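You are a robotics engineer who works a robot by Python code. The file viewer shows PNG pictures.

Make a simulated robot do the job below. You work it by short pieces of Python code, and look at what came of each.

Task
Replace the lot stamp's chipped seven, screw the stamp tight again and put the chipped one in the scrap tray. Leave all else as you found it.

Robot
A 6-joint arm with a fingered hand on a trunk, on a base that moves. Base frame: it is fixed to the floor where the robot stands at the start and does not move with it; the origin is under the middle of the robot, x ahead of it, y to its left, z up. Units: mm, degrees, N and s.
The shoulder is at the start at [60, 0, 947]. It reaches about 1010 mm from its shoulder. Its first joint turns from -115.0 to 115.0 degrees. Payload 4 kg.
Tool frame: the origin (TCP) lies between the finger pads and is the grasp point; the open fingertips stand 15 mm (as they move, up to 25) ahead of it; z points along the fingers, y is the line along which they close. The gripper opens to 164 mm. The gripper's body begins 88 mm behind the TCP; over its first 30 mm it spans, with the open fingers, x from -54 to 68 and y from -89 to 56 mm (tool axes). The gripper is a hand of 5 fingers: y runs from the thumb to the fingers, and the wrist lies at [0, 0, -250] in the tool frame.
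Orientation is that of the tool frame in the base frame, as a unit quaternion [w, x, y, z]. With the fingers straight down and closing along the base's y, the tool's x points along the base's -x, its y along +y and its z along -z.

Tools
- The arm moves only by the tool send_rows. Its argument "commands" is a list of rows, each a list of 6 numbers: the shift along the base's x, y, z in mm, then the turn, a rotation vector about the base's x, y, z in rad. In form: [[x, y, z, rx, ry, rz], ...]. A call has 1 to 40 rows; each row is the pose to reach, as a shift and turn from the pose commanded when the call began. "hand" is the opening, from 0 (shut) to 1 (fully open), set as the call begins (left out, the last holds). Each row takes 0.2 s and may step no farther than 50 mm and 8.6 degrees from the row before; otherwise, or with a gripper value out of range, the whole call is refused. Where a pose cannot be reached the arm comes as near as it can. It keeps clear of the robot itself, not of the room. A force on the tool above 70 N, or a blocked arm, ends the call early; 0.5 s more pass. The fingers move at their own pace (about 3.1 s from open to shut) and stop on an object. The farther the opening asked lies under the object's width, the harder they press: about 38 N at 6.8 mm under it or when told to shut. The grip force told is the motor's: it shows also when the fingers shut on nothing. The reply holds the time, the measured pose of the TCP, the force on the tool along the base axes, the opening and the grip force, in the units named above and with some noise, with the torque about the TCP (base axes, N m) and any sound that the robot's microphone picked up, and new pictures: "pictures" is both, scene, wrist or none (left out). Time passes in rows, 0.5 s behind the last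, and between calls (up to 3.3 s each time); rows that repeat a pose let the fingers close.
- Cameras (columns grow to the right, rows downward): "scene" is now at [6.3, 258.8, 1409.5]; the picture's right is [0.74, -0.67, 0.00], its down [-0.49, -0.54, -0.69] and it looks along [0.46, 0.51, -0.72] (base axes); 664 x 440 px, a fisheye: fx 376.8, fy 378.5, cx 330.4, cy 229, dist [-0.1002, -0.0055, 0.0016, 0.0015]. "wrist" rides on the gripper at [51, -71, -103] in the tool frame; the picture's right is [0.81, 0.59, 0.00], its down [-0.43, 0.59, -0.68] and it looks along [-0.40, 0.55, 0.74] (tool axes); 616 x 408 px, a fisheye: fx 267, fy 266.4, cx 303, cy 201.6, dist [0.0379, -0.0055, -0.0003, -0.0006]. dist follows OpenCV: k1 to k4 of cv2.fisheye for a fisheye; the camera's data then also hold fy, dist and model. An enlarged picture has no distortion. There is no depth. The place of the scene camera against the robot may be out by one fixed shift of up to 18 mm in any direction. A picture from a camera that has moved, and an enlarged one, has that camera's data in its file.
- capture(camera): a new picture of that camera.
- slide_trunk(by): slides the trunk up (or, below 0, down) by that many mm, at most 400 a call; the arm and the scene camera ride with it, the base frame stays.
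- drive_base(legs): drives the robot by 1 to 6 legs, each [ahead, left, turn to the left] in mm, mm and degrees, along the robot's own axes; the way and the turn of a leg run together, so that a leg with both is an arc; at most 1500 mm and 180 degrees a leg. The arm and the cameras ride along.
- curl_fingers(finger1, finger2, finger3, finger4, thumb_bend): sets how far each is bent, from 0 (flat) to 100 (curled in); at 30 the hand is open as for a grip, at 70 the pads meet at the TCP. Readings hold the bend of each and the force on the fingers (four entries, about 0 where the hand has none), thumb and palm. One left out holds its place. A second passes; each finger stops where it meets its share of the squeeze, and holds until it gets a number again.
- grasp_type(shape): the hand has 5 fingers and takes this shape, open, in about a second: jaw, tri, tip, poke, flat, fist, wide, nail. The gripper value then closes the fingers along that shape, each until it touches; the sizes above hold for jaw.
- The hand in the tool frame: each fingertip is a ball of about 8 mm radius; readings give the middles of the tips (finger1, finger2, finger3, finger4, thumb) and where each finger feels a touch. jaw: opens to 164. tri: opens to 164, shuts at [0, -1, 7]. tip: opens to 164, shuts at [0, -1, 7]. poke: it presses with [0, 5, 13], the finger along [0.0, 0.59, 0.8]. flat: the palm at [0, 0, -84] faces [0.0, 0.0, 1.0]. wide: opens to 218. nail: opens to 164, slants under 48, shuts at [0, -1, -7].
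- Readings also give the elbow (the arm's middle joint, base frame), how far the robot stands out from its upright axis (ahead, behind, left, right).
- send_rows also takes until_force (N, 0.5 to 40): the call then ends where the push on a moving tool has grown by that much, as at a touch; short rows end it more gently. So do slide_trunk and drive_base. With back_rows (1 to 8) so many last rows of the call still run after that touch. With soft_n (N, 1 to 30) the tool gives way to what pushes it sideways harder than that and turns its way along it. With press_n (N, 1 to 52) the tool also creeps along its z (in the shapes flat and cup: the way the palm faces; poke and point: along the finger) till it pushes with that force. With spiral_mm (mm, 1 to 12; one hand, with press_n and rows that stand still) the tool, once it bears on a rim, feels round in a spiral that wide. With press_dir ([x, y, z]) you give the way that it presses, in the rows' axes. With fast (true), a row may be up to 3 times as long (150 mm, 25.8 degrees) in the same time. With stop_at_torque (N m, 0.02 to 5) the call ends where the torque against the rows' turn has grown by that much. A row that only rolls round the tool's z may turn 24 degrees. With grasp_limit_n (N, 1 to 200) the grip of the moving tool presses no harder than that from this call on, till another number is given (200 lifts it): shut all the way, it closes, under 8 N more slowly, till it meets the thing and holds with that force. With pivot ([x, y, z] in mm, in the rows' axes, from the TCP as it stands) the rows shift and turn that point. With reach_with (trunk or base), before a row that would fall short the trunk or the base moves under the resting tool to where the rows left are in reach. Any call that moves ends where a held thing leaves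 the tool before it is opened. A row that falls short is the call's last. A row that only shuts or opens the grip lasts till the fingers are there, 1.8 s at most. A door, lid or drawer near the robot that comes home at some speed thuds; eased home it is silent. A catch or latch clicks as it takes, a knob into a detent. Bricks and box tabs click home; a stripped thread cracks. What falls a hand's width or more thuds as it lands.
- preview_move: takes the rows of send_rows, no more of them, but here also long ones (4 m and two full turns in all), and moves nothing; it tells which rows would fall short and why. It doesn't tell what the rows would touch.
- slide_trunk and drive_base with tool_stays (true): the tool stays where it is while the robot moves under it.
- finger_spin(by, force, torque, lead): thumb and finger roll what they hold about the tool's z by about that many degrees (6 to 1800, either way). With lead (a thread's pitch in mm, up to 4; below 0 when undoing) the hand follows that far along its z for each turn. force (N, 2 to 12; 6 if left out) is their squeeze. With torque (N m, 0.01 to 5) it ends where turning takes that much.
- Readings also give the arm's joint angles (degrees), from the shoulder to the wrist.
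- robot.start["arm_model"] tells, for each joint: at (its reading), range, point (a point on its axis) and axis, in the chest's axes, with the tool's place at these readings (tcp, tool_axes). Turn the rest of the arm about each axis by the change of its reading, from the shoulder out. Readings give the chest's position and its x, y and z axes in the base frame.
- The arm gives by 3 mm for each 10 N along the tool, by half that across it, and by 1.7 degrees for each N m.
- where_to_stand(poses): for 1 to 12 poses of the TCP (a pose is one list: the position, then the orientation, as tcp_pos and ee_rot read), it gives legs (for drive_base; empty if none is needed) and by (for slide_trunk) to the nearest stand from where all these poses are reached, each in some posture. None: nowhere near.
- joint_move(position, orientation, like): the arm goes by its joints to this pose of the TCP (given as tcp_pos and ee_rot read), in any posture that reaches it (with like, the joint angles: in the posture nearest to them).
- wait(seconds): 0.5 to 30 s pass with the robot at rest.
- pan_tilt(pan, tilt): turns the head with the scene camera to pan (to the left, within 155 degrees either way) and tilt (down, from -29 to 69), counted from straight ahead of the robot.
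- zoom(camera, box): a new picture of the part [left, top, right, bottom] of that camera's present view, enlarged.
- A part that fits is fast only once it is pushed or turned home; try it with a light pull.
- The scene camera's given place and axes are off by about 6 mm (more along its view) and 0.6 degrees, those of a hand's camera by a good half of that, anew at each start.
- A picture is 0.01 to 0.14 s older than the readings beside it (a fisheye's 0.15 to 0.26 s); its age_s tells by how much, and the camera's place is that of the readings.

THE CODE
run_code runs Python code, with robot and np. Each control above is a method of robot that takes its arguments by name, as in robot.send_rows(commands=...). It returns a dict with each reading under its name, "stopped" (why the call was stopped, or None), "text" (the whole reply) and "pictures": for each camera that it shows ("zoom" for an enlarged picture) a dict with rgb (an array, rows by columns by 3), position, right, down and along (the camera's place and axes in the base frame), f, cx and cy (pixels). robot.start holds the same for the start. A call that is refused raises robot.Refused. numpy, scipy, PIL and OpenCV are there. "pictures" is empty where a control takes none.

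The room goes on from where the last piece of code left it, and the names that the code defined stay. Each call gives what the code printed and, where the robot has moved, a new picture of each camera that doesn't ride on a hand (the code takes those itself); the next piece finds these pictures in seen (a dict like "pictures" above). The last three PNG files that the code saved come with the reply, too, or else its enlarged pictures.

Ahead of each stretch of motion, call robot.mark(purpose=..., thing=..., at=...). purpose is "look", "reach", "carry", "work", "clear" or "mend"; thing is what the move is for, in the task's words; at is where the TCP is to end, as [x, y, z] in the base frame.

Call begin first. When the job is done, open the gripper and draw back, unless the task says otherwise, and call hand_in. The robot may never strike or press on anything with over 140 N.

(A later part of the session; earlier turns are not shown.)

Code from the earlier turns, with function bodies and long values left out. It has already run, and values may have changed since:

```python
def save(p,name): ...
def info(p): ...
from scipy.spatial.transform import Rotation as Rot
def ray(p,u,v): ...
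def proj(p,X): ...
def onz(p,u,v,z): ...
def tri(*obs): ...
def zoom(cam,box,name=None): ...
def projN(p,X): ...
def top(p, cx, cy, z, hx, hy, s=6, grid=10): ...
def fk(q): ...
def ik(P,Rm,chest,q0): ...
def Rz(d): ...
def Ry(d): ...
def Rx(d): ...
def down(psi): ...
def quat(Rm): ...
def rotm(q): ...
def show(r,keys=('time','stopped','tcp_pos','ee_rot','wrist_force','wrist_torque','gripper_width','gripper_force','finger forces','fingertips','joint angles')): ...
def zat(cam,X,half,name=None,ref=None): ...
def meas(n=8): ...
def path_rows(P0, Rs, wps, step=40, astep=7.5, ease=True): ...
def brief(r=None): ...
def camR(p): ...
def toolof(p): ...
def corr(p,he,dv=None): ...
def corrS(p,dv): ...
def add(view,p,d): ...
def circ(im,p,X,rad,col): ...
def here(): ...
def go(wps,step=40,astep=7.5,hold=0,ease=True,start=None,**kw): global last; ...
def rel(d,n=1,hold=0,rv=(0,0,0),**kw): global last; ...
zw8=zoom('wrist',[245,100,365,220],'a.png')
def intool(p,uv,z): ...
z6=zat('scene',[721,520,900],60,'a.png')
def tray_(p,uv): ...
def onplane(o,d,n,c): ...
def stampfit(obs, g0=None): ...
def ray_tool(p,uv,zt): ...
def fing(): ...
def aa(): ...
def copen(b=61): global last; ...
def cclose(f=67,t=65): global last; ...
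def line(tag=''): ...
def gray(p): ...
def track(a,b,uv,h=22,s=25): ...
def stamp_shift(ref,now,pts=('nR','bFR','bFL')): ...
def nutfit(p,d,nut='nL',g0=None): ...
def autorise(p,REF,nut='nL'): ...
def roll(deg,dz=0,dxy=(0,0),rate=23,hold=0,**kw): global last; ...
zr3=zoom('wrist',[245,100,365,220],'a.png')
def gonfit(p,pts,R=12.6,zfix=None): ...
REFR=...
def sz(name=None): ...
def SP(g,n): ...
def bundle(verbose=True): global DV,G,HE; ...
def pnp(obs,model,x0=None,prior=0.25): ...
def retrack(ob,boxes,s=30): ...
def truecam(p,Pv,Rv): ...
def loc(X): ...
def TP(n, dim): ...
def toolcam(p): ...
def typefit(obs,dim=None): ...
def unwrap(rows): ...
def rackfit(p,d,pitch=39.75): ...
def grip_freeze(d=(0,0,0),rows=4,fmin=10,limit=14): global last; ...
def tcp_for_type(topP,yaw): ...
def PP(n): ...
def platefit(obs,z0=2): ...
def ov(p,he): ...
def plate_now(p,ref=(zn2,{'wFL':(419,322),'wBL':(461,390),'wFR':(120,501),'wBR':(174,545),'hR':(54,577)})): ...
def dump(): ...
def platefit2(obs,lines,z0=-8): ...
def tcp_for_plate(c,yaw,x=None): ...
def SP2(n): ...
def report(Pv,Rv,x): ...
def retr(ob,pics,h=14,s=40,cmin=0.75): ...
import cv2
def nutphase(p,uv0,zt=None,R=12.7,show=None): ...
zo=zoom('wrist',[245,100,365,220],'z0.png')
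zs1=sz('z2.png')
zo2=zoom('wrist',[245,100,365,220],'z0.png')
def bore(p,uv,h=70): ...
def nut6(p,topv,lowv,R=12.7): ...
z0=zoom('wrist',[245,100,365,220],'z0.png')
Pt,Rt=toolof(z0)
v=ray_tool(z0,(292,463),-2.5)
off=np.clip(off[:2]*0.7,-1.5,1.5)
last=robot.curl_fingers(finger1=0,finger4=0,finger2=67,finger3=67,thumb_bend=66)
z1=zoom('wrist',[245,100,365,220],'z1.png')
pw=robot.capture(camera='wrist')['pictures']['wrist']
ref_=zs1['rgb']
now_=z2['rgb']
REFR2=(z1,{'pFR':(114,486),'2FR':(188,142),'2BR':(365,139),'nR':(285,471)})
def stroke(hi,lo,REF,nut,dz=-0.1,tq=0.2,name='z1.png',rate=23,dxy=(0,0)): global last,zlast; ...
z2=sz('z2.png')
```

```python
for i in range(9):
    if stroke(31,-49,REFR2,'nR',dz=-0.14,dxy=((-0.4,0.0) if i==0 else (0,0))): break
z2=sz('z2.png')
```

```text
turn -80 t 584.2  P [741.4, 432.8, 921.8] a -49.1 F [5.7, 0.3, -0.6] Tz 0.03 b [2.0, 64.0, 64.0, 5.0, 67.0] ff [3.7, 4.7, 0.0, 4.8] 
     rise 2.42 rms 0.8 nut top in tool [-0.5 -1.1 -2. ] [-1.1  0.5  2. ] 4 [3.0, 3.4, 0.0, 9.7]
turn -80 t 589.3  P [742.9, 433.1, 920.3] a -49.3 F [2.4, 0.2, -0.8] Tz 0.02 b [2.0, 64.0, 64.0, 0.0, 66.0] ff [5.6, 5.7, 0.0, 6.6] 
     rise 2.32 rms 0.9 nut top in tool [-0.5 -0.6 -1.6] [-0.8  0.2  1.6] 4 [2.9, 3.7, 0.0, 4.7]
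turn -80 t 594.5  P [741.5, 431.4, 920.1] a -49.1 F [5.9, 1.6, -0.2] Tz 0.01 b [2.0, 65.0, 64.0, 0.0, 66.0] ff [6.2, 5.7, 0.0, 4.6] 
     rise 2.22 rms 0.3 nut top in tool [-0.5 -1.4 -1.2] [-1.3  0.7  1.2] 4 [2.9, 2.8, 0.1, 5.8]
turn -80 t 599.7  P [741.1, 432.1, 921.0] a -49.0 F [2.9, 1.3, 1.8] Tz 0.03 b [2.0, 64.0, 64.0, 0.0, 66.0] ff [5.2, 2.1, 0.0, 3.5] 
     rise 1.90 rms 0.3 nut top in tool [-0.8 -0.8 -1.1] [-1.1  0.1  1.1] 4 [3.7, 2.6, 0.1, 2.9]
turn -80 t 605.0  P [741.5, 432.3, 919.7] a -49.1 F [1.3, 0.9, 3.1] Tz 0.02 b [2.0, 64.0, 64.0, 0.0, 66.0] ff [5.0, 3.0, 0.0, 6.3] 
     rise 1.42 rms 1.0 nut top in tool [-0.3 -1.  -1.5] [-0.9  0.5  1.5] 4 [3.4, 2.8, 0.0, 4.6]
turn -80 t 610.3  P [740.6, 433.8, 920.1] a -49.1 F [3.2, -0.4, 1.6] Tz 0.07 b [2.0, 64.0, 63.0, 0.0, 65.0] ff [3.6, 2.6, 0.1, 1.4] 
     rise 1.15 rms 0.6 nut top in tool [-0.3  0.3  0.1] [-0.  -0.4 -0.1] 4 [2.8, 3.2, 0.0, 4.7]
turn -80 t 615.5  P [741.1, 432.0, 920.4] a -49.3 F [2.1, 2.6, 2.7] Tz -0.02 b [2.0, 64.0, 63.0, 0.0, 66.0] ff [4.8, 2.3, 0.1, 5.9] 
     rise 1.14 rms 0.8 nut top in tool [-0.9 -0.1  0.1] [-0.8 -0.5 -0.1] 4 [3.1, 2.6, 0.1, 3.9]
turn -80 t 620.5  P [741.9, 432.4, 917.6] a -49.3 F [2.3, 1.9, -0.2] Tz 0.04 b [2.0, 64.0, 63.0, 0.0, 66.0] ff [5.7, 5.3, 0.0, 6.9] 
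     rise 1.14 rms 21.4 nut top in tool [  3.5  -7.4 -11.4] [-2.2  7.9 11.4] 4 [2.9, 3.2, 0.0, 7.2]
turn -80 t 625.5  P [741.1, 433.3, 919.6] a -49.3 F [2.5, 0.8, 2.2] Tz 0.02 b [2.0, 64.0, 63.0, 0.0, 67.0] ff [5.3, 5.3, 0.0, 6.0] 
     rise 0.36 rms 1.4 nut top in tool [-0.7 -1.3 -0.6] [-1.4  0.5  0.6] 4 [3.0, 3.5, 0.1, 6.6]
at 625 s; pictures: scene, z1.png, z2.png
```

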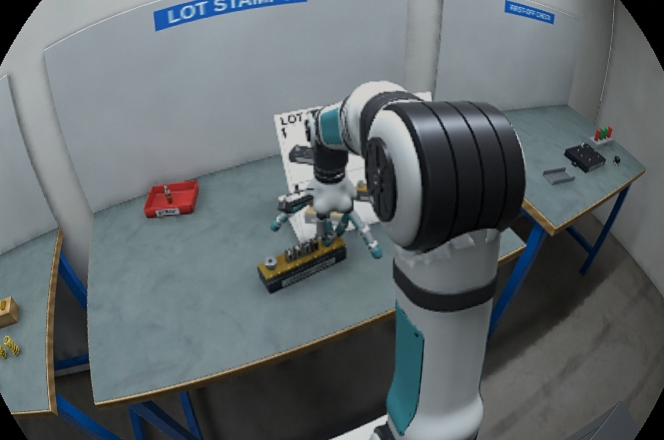

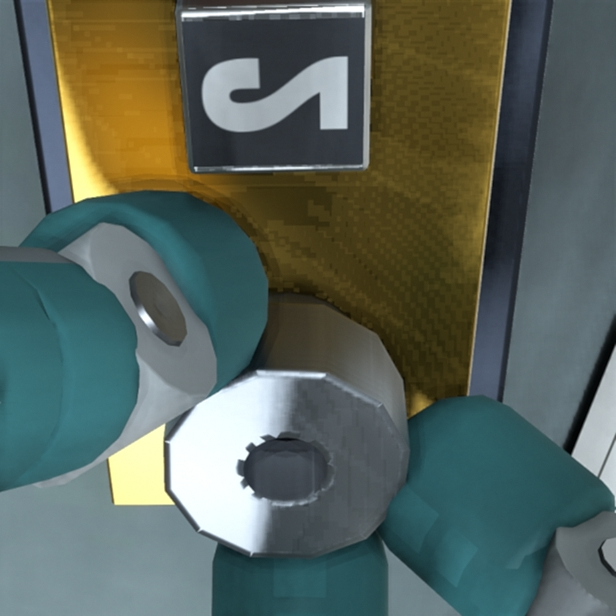

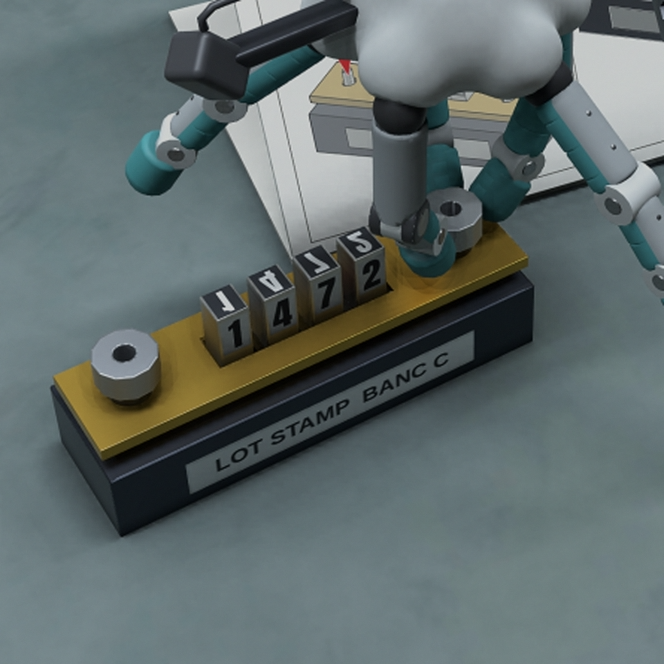

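```python
pics=[zlast]
for i in range(2):
    s_=stroke(31,-49,REFR2,'nR',dz=-0.15,rate=16,tq=0.16); pics.append(zlast)
    if s_: break
dump()
def borec(p,uv):
    s,c=track(REFR2[0],p,REFR2[1]['nR'],h=60,s=40); u=np.round(np.array(REFR2[1]['nR'])+s).astype(int); return bore(p,u),u
ims=[borec(p,None)[0] for p in pics]+[bore(zr3,(297,472))]
save({'rgb':np.hstack(ims)},'bore.png')
print([nutphase(p,borec(p,None)[1])[0] for p in pics])
```

```text
turn -80 t 630.7  P [740.9, 433.8, 918.1] a -49.3 F [0.2, 0.5, 1.6] Tz -0.01 b [2.0, 64.0, 63.0, 0.0, 66.0] ff [4.3, 3.1, 0.0, 5.2] 
     rise 0.23 rms 0.8 nut top in tool [ 0.1 -0.4 -1.5] [-0.2  0.4  1.5] 4 [2.9, 2.9, 0.0, 3.8]
turn -80 t 636.2  P [743.2, 432.3, 919.3] a -49.1 F [0.9, 2.2, 2.1] Tz 0.04 b [2.0, 64.0, 64.0, 0.0, 65.0] ff [7.2, 4.8, 0.0, 8.3] 
     rise -0.02 rms 1.1 nut top in tool [-0.9 -1.4 -1.1] [-1.6  0.5  1.1] 4 [3.9, 2.9, 0.0, 5.7]
   mean None w 99.2 g 10.4 ff [0.0, 7.2, 4.8, 0.0, 8.3, 0.1] 
   tips [[110.9, -35.9, -10.4], [10.3, 15.5, 8.2], [-10.8, 13.9, 9.3], [-112.0, -36.2, -11.2], [0.6, -18.3, 7.1]] 
   touch [None, [5.5, 11.3, 7.7], [-8.8, 9.7, 9.0], None, [1.0, -11.9, 7.1]]
[np.float64(16.2), np.float64(3.6), np.float64(11.5)]
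at 636 s; pictures: scene, z1.png, bore.png
```

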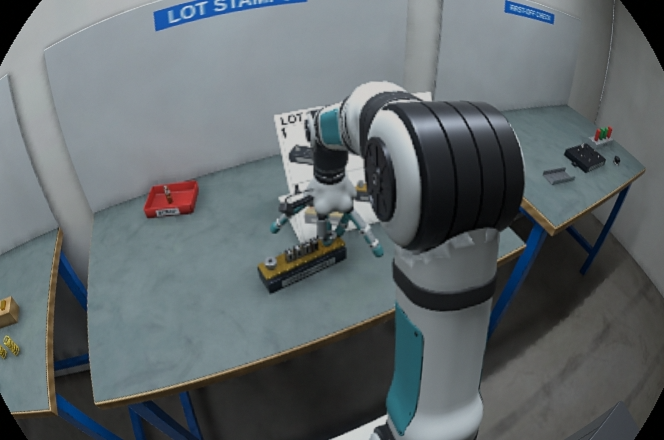

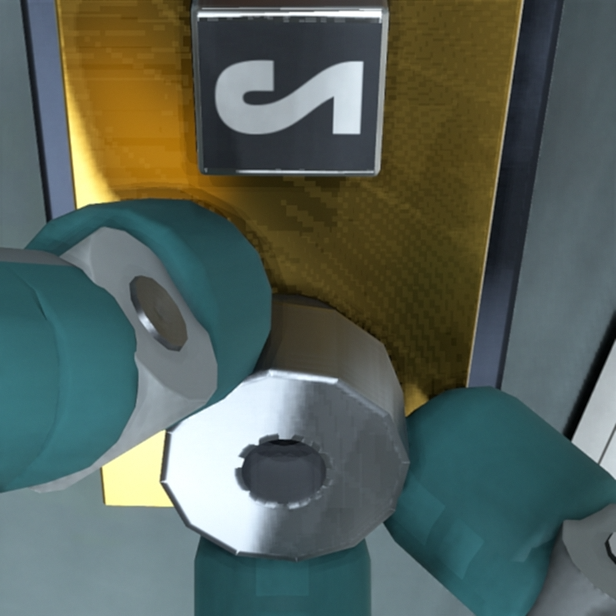

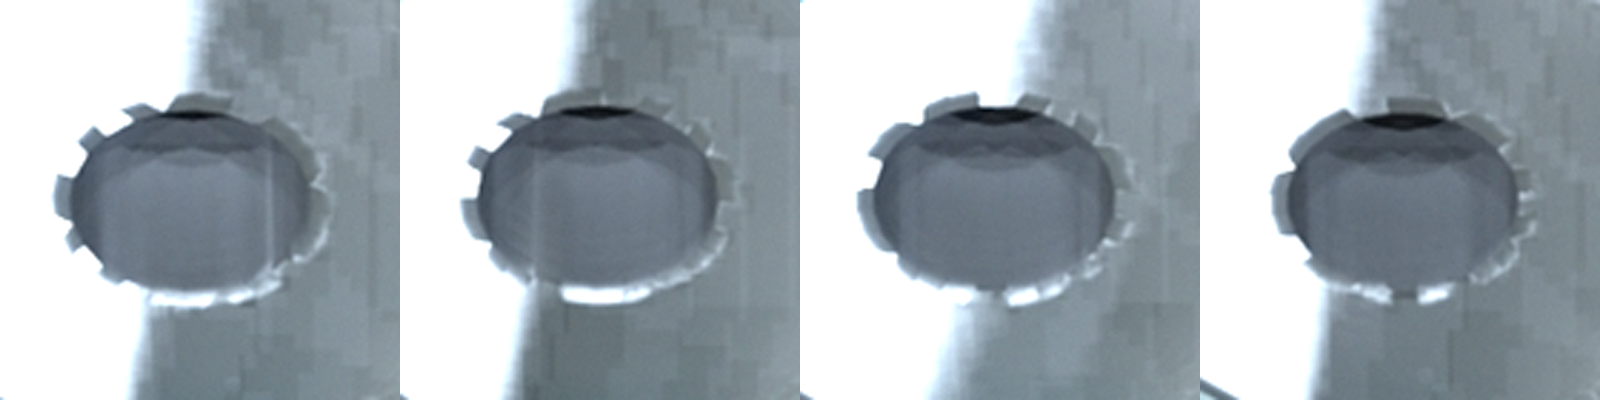

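```python
robot.mark(purpose='work',thing='right thumb nut',at=[741.5,432.5,919])
copen(60); line('open')
pa=zoom('wrist',[245,100,365,220],'z0.png')
roll(31-aa(),dz=0.0,dxy=(-0.4,0),grasp_limit_n=38); line('back')
cclose(72,68); line('close'); dump()
if np.linalg.norm(last['wrist_force'][:2])<11 and min(last['finger forces'][1:3])>4:
    roll(-80,rate=10,hold=0,stop_at_torque=0.22); line('tight'); dump(); print(last['wrist_torque'])
pb=zoom('wrist',[245,100,365,220],'z1.png')
z2=sz('z2.png')
```

```text
open t 637.5  P [742.0, 432.7, 916.5] a -48.9 F [-0.5, 0.2, -0.1] Tz -0.01 b [2.0, 60.0, 59.0, 0.0, 60.0] ff [0.0, 0.0, 0.0, 0.0] 
back t 638.9  P [741.0, 430.0, 917.4] a 31.2 F [0.5, 1.2, 0.2] Tz -0.01 b [2.0, 60.0, 60.0, 0.0, 60.0] ff [0.0, 0.0, 0.0, 0.1] 
close t 640.1  P [740.8, 430.3, 920.6] a 31.1 F [-2.9, -2.3, 5.0] Tz 0.04 b [2.0, 61.0, 62.0, 0.0, 68.0] ff [9.9, 10.5, 0.0, 20.3] 
   mean [-0.61, -0.69, 3.15] w 100.1 g 20.5 ff [0.0, 9.9, 10.5, 0.0, 20.3, 0.0] 
   tips [[110.9, -35.9, -10.4], [12.3, 17.2, 11.4], [-11.4, 15.6, 11.5], [-112.0, -36.2, -11.2], [-0.1, -14.3, 8.0]] 
   touch [None, [8.7, 12.0, 12.8], [-8.3, 11.0, 12.0], None, [1.2, -9.7, 8.3]]
tight t 642.1  P [740.7, 433.1, 919.4] a -48.7 F [0.1, 0.0, 5.0] Tz 0.07 b [2.0, 62.0, 63.0, 0.0, 68.0] ff [5.1, 7.9, 0.0, 8.8] 
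   mean None w 99.8 g 10.8 ff [0.1, 5.1, 7.9, 0.0, 8.8, 0.0] 
   tips [[110.9, -35.9, -10.4], [14.0, 13.2, 12.3], [-7.8, 16.8, 11.1], [-112.0, -36.2, -11.2], [-0.3, -17.2, 9.1]] 
   touch [None, [9.0, 9.0, 12.0], [-5.4, 12.0, 11.2], None, [-0.9, -11.2, 8.5]]
[0.0, -0.01, 0.07]
at 642 s; pictures: scene, z0.png, z1.png, z2.png
```

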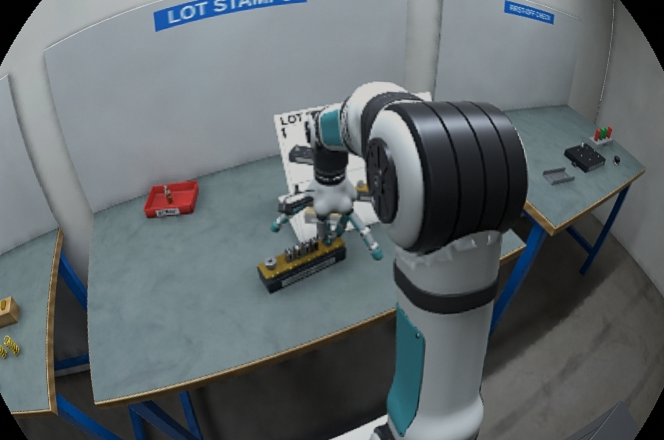

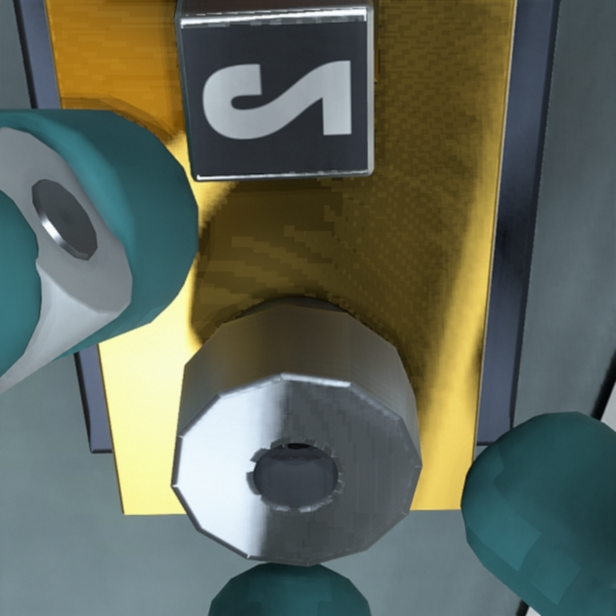

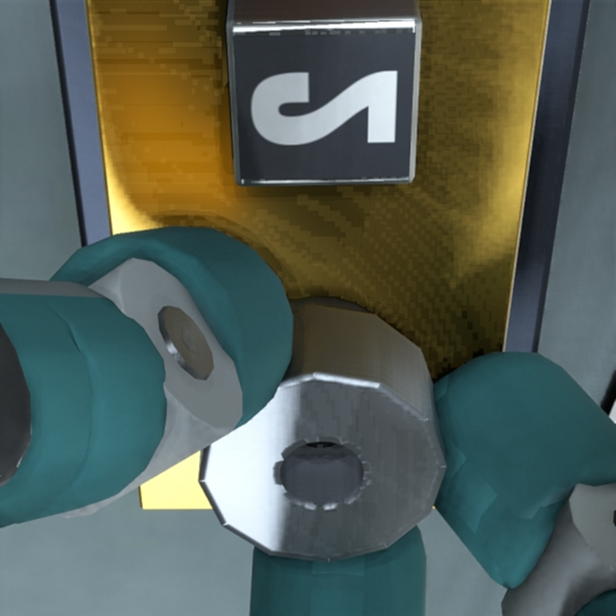

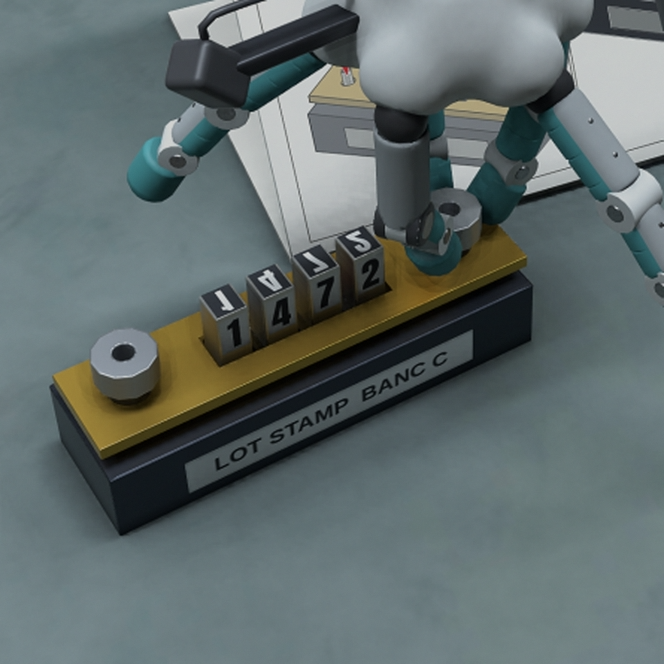

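```python
def big(p,uv,h=130):
    u,v=uv; c=p['rgb'][v-h:v+h,u-h:u+h]; return cv2.resize(c,(600,600),interpolation=cv2.INTER_CUBIC)
save({'rgb':np.hstack([bore(pics[-1],(284,471)),bore(pa,(295,476)),bore(pb,(322,474)),bore(zr3,(297,472))])},'bore.png')
print(nutphase(pa,(295,476)),nutphase(pb,(322,474)),nutphase(zr3,(297,472)))
print(nutfit(pb,{'pFR':(142,508),'2FR':(236,184),'2BR':(414,182),'nR':(322,474)},'nR'))
print(nutfit(pa,{'pFR':(124,514),'pBR':(470,510),'2FR':(193,180),'2BR':(374,176),'tFR':(90,453),'tBR':(512,444),'nR':(295,476)},'nR'))
save(zr3,'zr3.png')
```

```text
(np.float64(11.3), array([ 0.3,  0.1, 12.8]), np.float64(23.6)) (np.float64(7.9), array([ 0.3, -0.1, 12.4]), np.float64(16.8)) (np.float64(12.8), array([ 0.4, -0. , 12.1]), np.float64(25.8))
('rise 0.14 rms 1.5 nut top in tool', array([1.4, 1.8, 0. ]), 'base', array([ 2.2, -0.4, -0. ]), array([735.5, 501.8,   5.4, 855.5]))
('rise 0.11 rms 1.5 nut top in tool', array([ 0.1, -0.8, -1.8]), 'base', array([-0.5,  0.7,  1.8]), array([730.3, 502.2,   6.7, 855.5]))
at 642 s; pictures: bore.png, zr3.png
```

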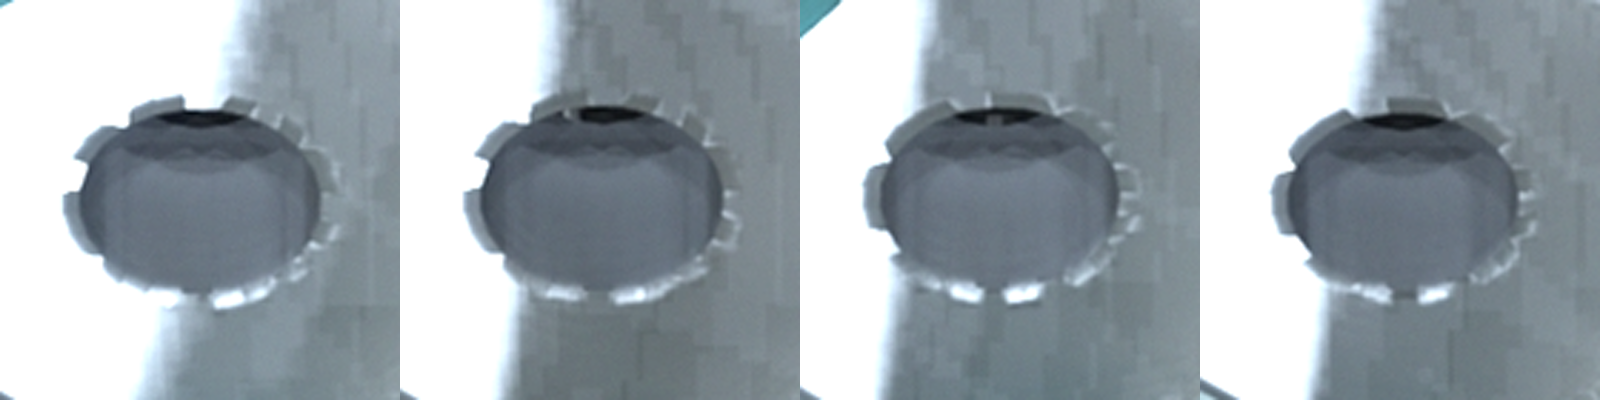

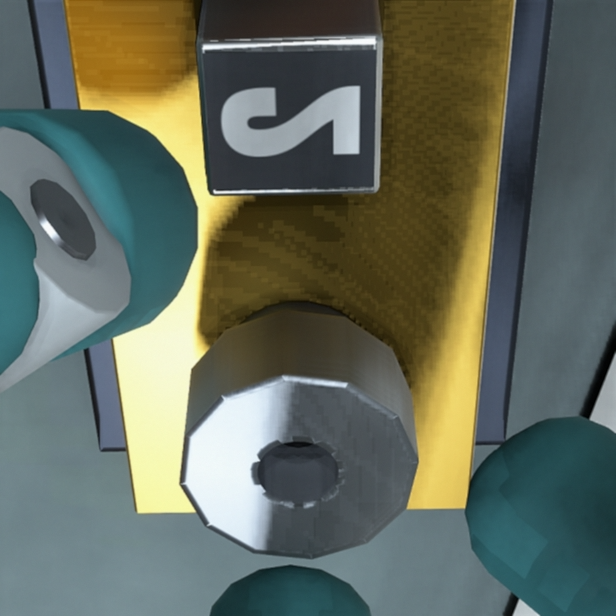

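```python
robot.mark(purpose='work',thing='right thumb nut',at=[741.5,432.5,919])
copen(60); line('open')
pa=zoom('wrist',[245,100,365,220],'z0.png')
roll(-13-aa(),dz=0.0,dxy=(0.4,0)); line('back')
cclose(72,68); line('close')
if np.linalg.norm(last['wrist_force'][:2])<11 and min(last['finger forces'][1:3])>4:
    roll(-36,rate=9,hold=0,stop_at_torque=0.25); line('tight'); dump(); print(last['wrist_torque'])
robot.mark(purpose='clear',thing='right thumb nut',at=[741.5,432.5,919])
copen(60); line('open')
pb=zoom('wrist',[245,100,365,220],'z1.png')
ua=borec(pa,None)[1]; ub=borec(pb,None)[1]; print(ua,ub)
print(nutphase(pa,ua),nutphase(pb,ub))
save({'rgb':np.hstack([bore(pa,ua),bore(pb,ub),bore(zr3,(297,472))])},'bore.png')
```

```text
open t 643.3  P [739.9, 432.7, 917.7] a -49.0 F [-0.5, 0.3, 0.1] Tz -0.01 b [2.0, 60.0, 60.0, 0.0, 60.0] ff [0.1, 0.0, 0.1, 0.0] 
back t 644.1  P [740.0, 432.7, 917.4] a -12.9 F [-0.1, 0.0, 0.0] Tz 0.0 b [2.0, 60.0, 60.0, 0.0, 60.0] ff [0.1, 0.1, 0.0, 0.0] 
close t 645.4  P [739.1, 432.1, 919.9] a -13.2 F [-2.9, 0.4, 2.3] Tz 0.01 b [2.0, 62.0, 63.0, 0.0, 68.0] ff [9.4, 9.3, 0.1, 17.8] 
tight t 646.6  P [738.0, 433.0, 918.9] a -48.5 F [-6.1, -0.8, 4.1] Tz 0.22 b [2.0, 62.0, 63.0, 0.0, 68.0] ff [11.2, 8.7, 0.0, 21.1] 
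   mean None w 100.0 g 21.1 ff [0.1, 11.2, 8.7, 0.0, 21.1, 0.1] 
   tips [[110.9, -35.9, -10.4], [16.3, 12.9, 12.2], [-6.8, 17.9, 11.4], [-112.0, -36.2, -11.2], [0.2, -14.4, 6.8]] 
   touch [None, [12.2, 11.1, 11.6], [-4.0, 13.1, 11.0], None, [1.4, -9.1, 6.1]]
[-0.12, -0.16, 0.22]
open t 647.8  P [741.0, 433.1, 918.2] a -48.8 F [0.3, 0.2, 0.8] Tz 0.01 b [2.0, 60.0, 60.0, 0.0, 59.0] ff [0.0, 0.0, 0.0, 0.0] 
[304 479] [301 482]
(np.float64(12.9), array([ 0.7, -0.2, 12.8]), np.float64(24.2)) (np.float64(25.8), array([ 0.3,  0. , 12.7]), np.float64(26.0))
at 648 s; pictures: scene, z0.png, z1.png, bore.png
```

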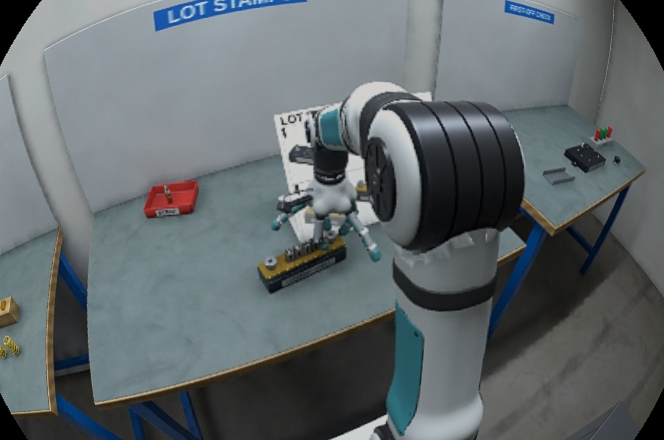

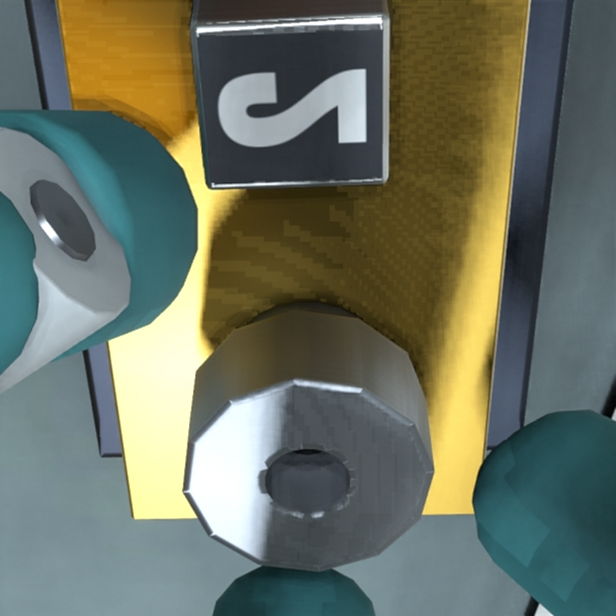

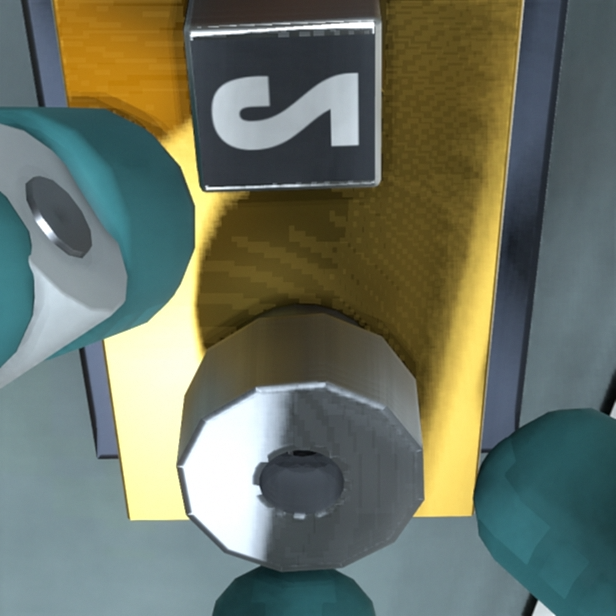

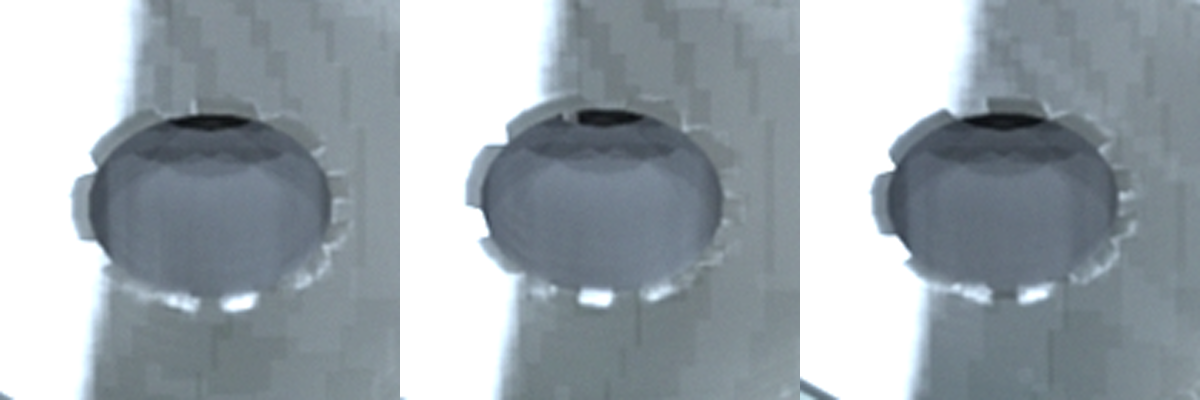

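```python
def rect(p,uv,yaw,half=7,N=400):
    q=corr(p,HE); Pt,Rt=toolof(p); ph,c,_=nutphase(p,uv); X0=onz(q,*uv,Pt[2]+1)
    Rm_=Rz(yaw); src=np.array([[0,0],[N,0],[N,N],[0,N]],np.float32)
    # picture up = stamp +x, picture left = stamp +y (seen from above)
    cor=[(half,half),(half,-half),(-half,-half),(-half,half)]
    dst=np.array([proj(q,X0+Rm_@[a,b,0]) for a,b in cor],np.float32)
    H=cv2.getPerspectiveTransform(src,dst); im=cv2.warpPerspective(p['rgb'],H,(N,N),flags=cv2.WARP_INVERSE_MAP|cv2.INTER_CUBIC)
    print('phase in stamp frame',round((ph-yaw)%30,1),'hand a',round(Rot.from_matrix(Rt@down(-90).T).as_rotvec(degrees=True)[2]-yaw,1))
    return np.clip(im*1.5,0,255).astype(np.uint8)
save({'rgb':np.vstack([np.hstack([rect(zw8,(299,451),-0.8),rect(zo2,(309,465),6.9),rect(zo,(290,470),6.9)]),np.hstack([rect(zr3,(298,473),6.9),rect(pb,(301,482),6.9),rect(pa,(307,481),6.9)])])},'rect.png')
```

```text
phase in stamp frame 5.1 hand a 0.1
phase in stamp frame 21.1 hand a -17.1
phase in stamp frame 24.7 hand a -19.8
phase in stamp frame 5.9 hand a -56.0
phase in stamp frame 18.9 hand a -55.8
phase in stamp frame 6.0 hand a -55.8
at 648 s; pictures: rect.png
```

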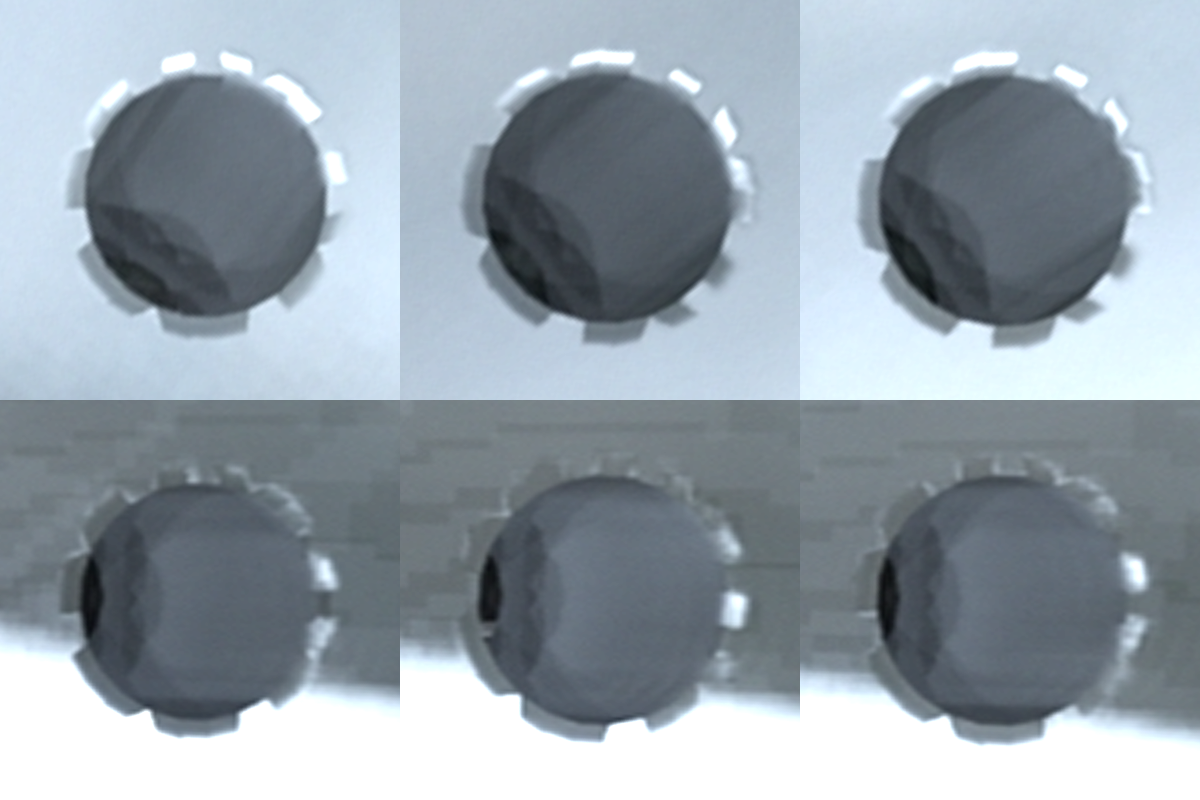

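```python
robot.mark(purpose='clear',thing='lot stamp',at=[630,450,1070])
P0,Rs=here()
wps=[(P0+[-1,0,35],Rs),(P0+[-30,4,90],down(-90-38)),(np.array([630,450,1070.]),down(-90-10))]
go(wps,step=30,hold=2,start=(P0,Rs),hand=1.0,grasp_limit_n=200); line('clear'); dump()
pw=robot.capture(camera='wrist')['pictures']['wrist']; save(pw,'w.png')
z2=sz('z2.png')
z3=zat('scene',[1112,762,870],40,'z3.png')
```

```text
clear t 650.8  P [630.6, 448.8, 1070.5] a -10.3 F [-0.6, -0.3, 0.3] Tz 0.0 b [0.0, 30.0, 30.0, 0.0, 30.0] ff [0.1, 0.0, 0.1, 0.0] 
   mean [-0.13, -0.13, 0.1] w 163.9 g 0.1 ff [0.0, 0.1, 0.0, 0.1, 0.0, 0.0] 
   tips [[112.2, -37.4, -11.7], [52.6, 72.9, 7.1], [-53.1, 72.9, 6.3], [-112.0, -36.2, -11.2], [-0.8, -90.1, 7.3]] 
   touch None
at 651 s; pictures: scene, w.png, z2.png, z3.png
```

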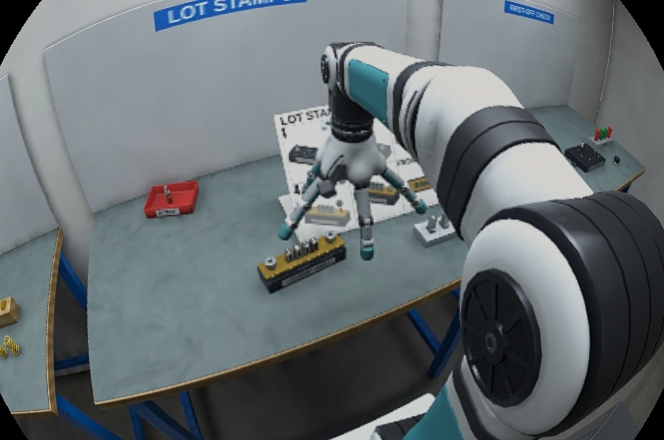

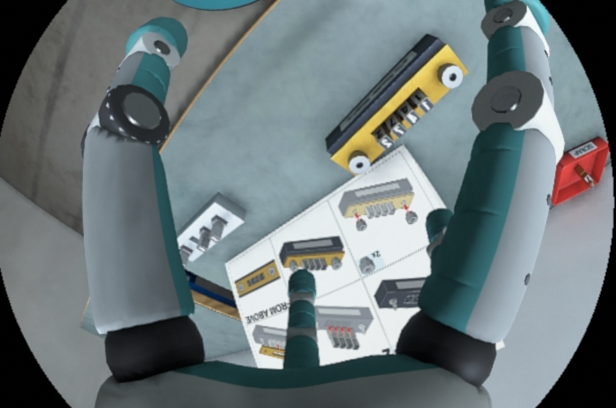

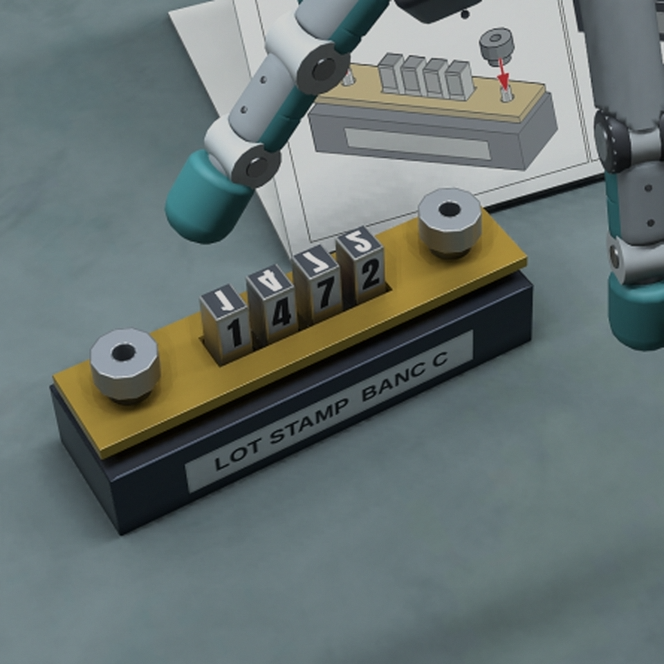

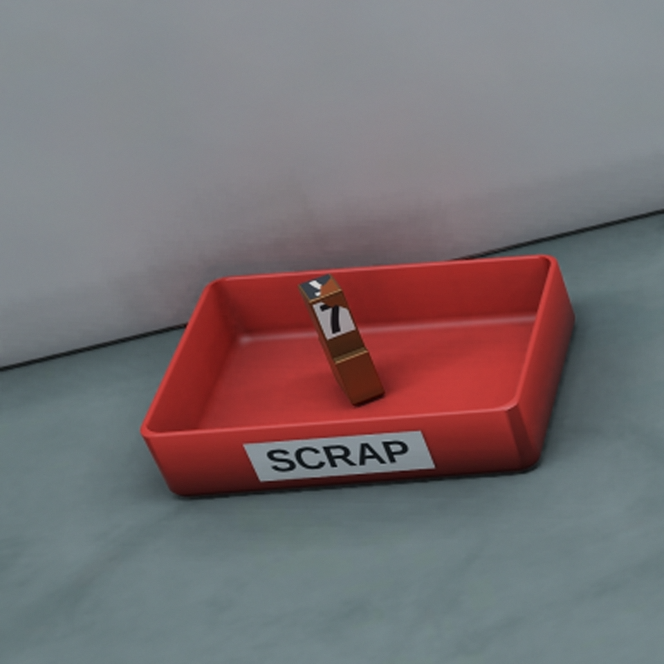

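```python
a_=zoom('wrist',[320,25,480,185],'a.png')
b_=zoom('scene',[400,200,470,270],'b.png')
save({'rgb':np.hstack([z6['rgb'],z2['rgb']])} if z6['rgb'].shape==z2['rgb'].shape else z6,'c.png')
```

```text
at 651 s; pictures: a.png, b.png, c.png
```

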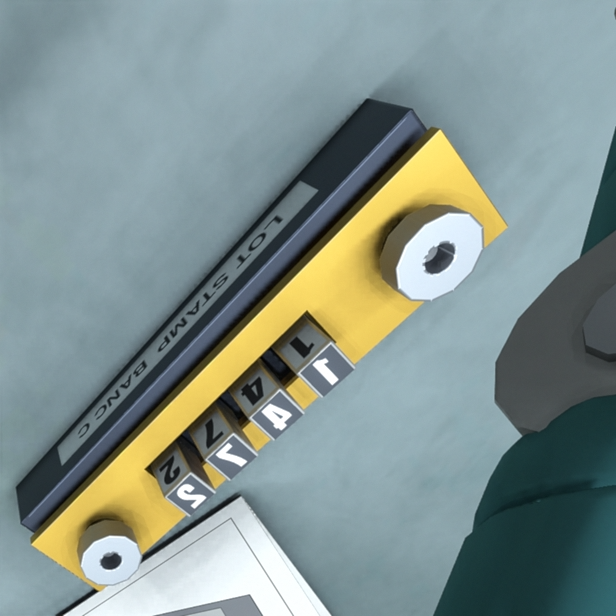

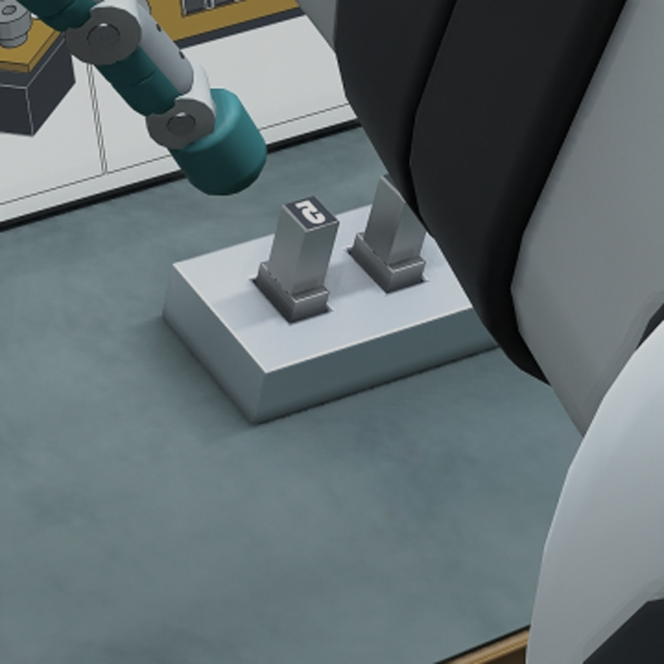

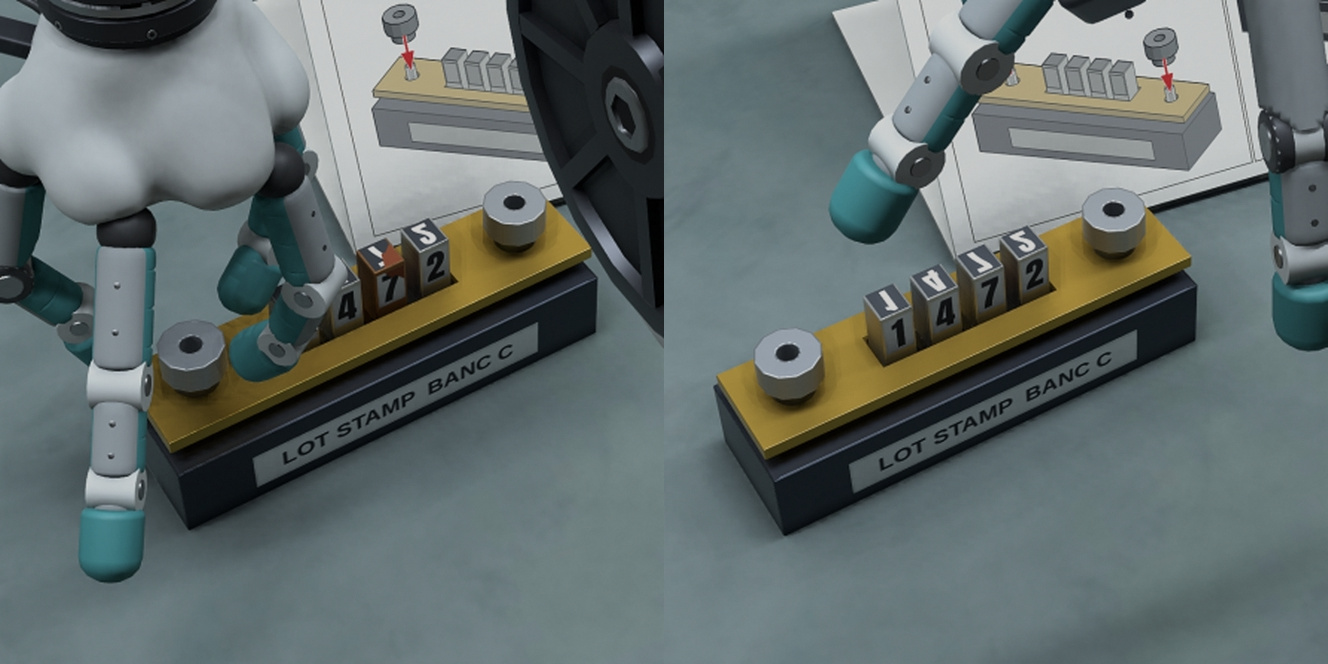

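Request:
hand_in()

```text
Handed in.
```

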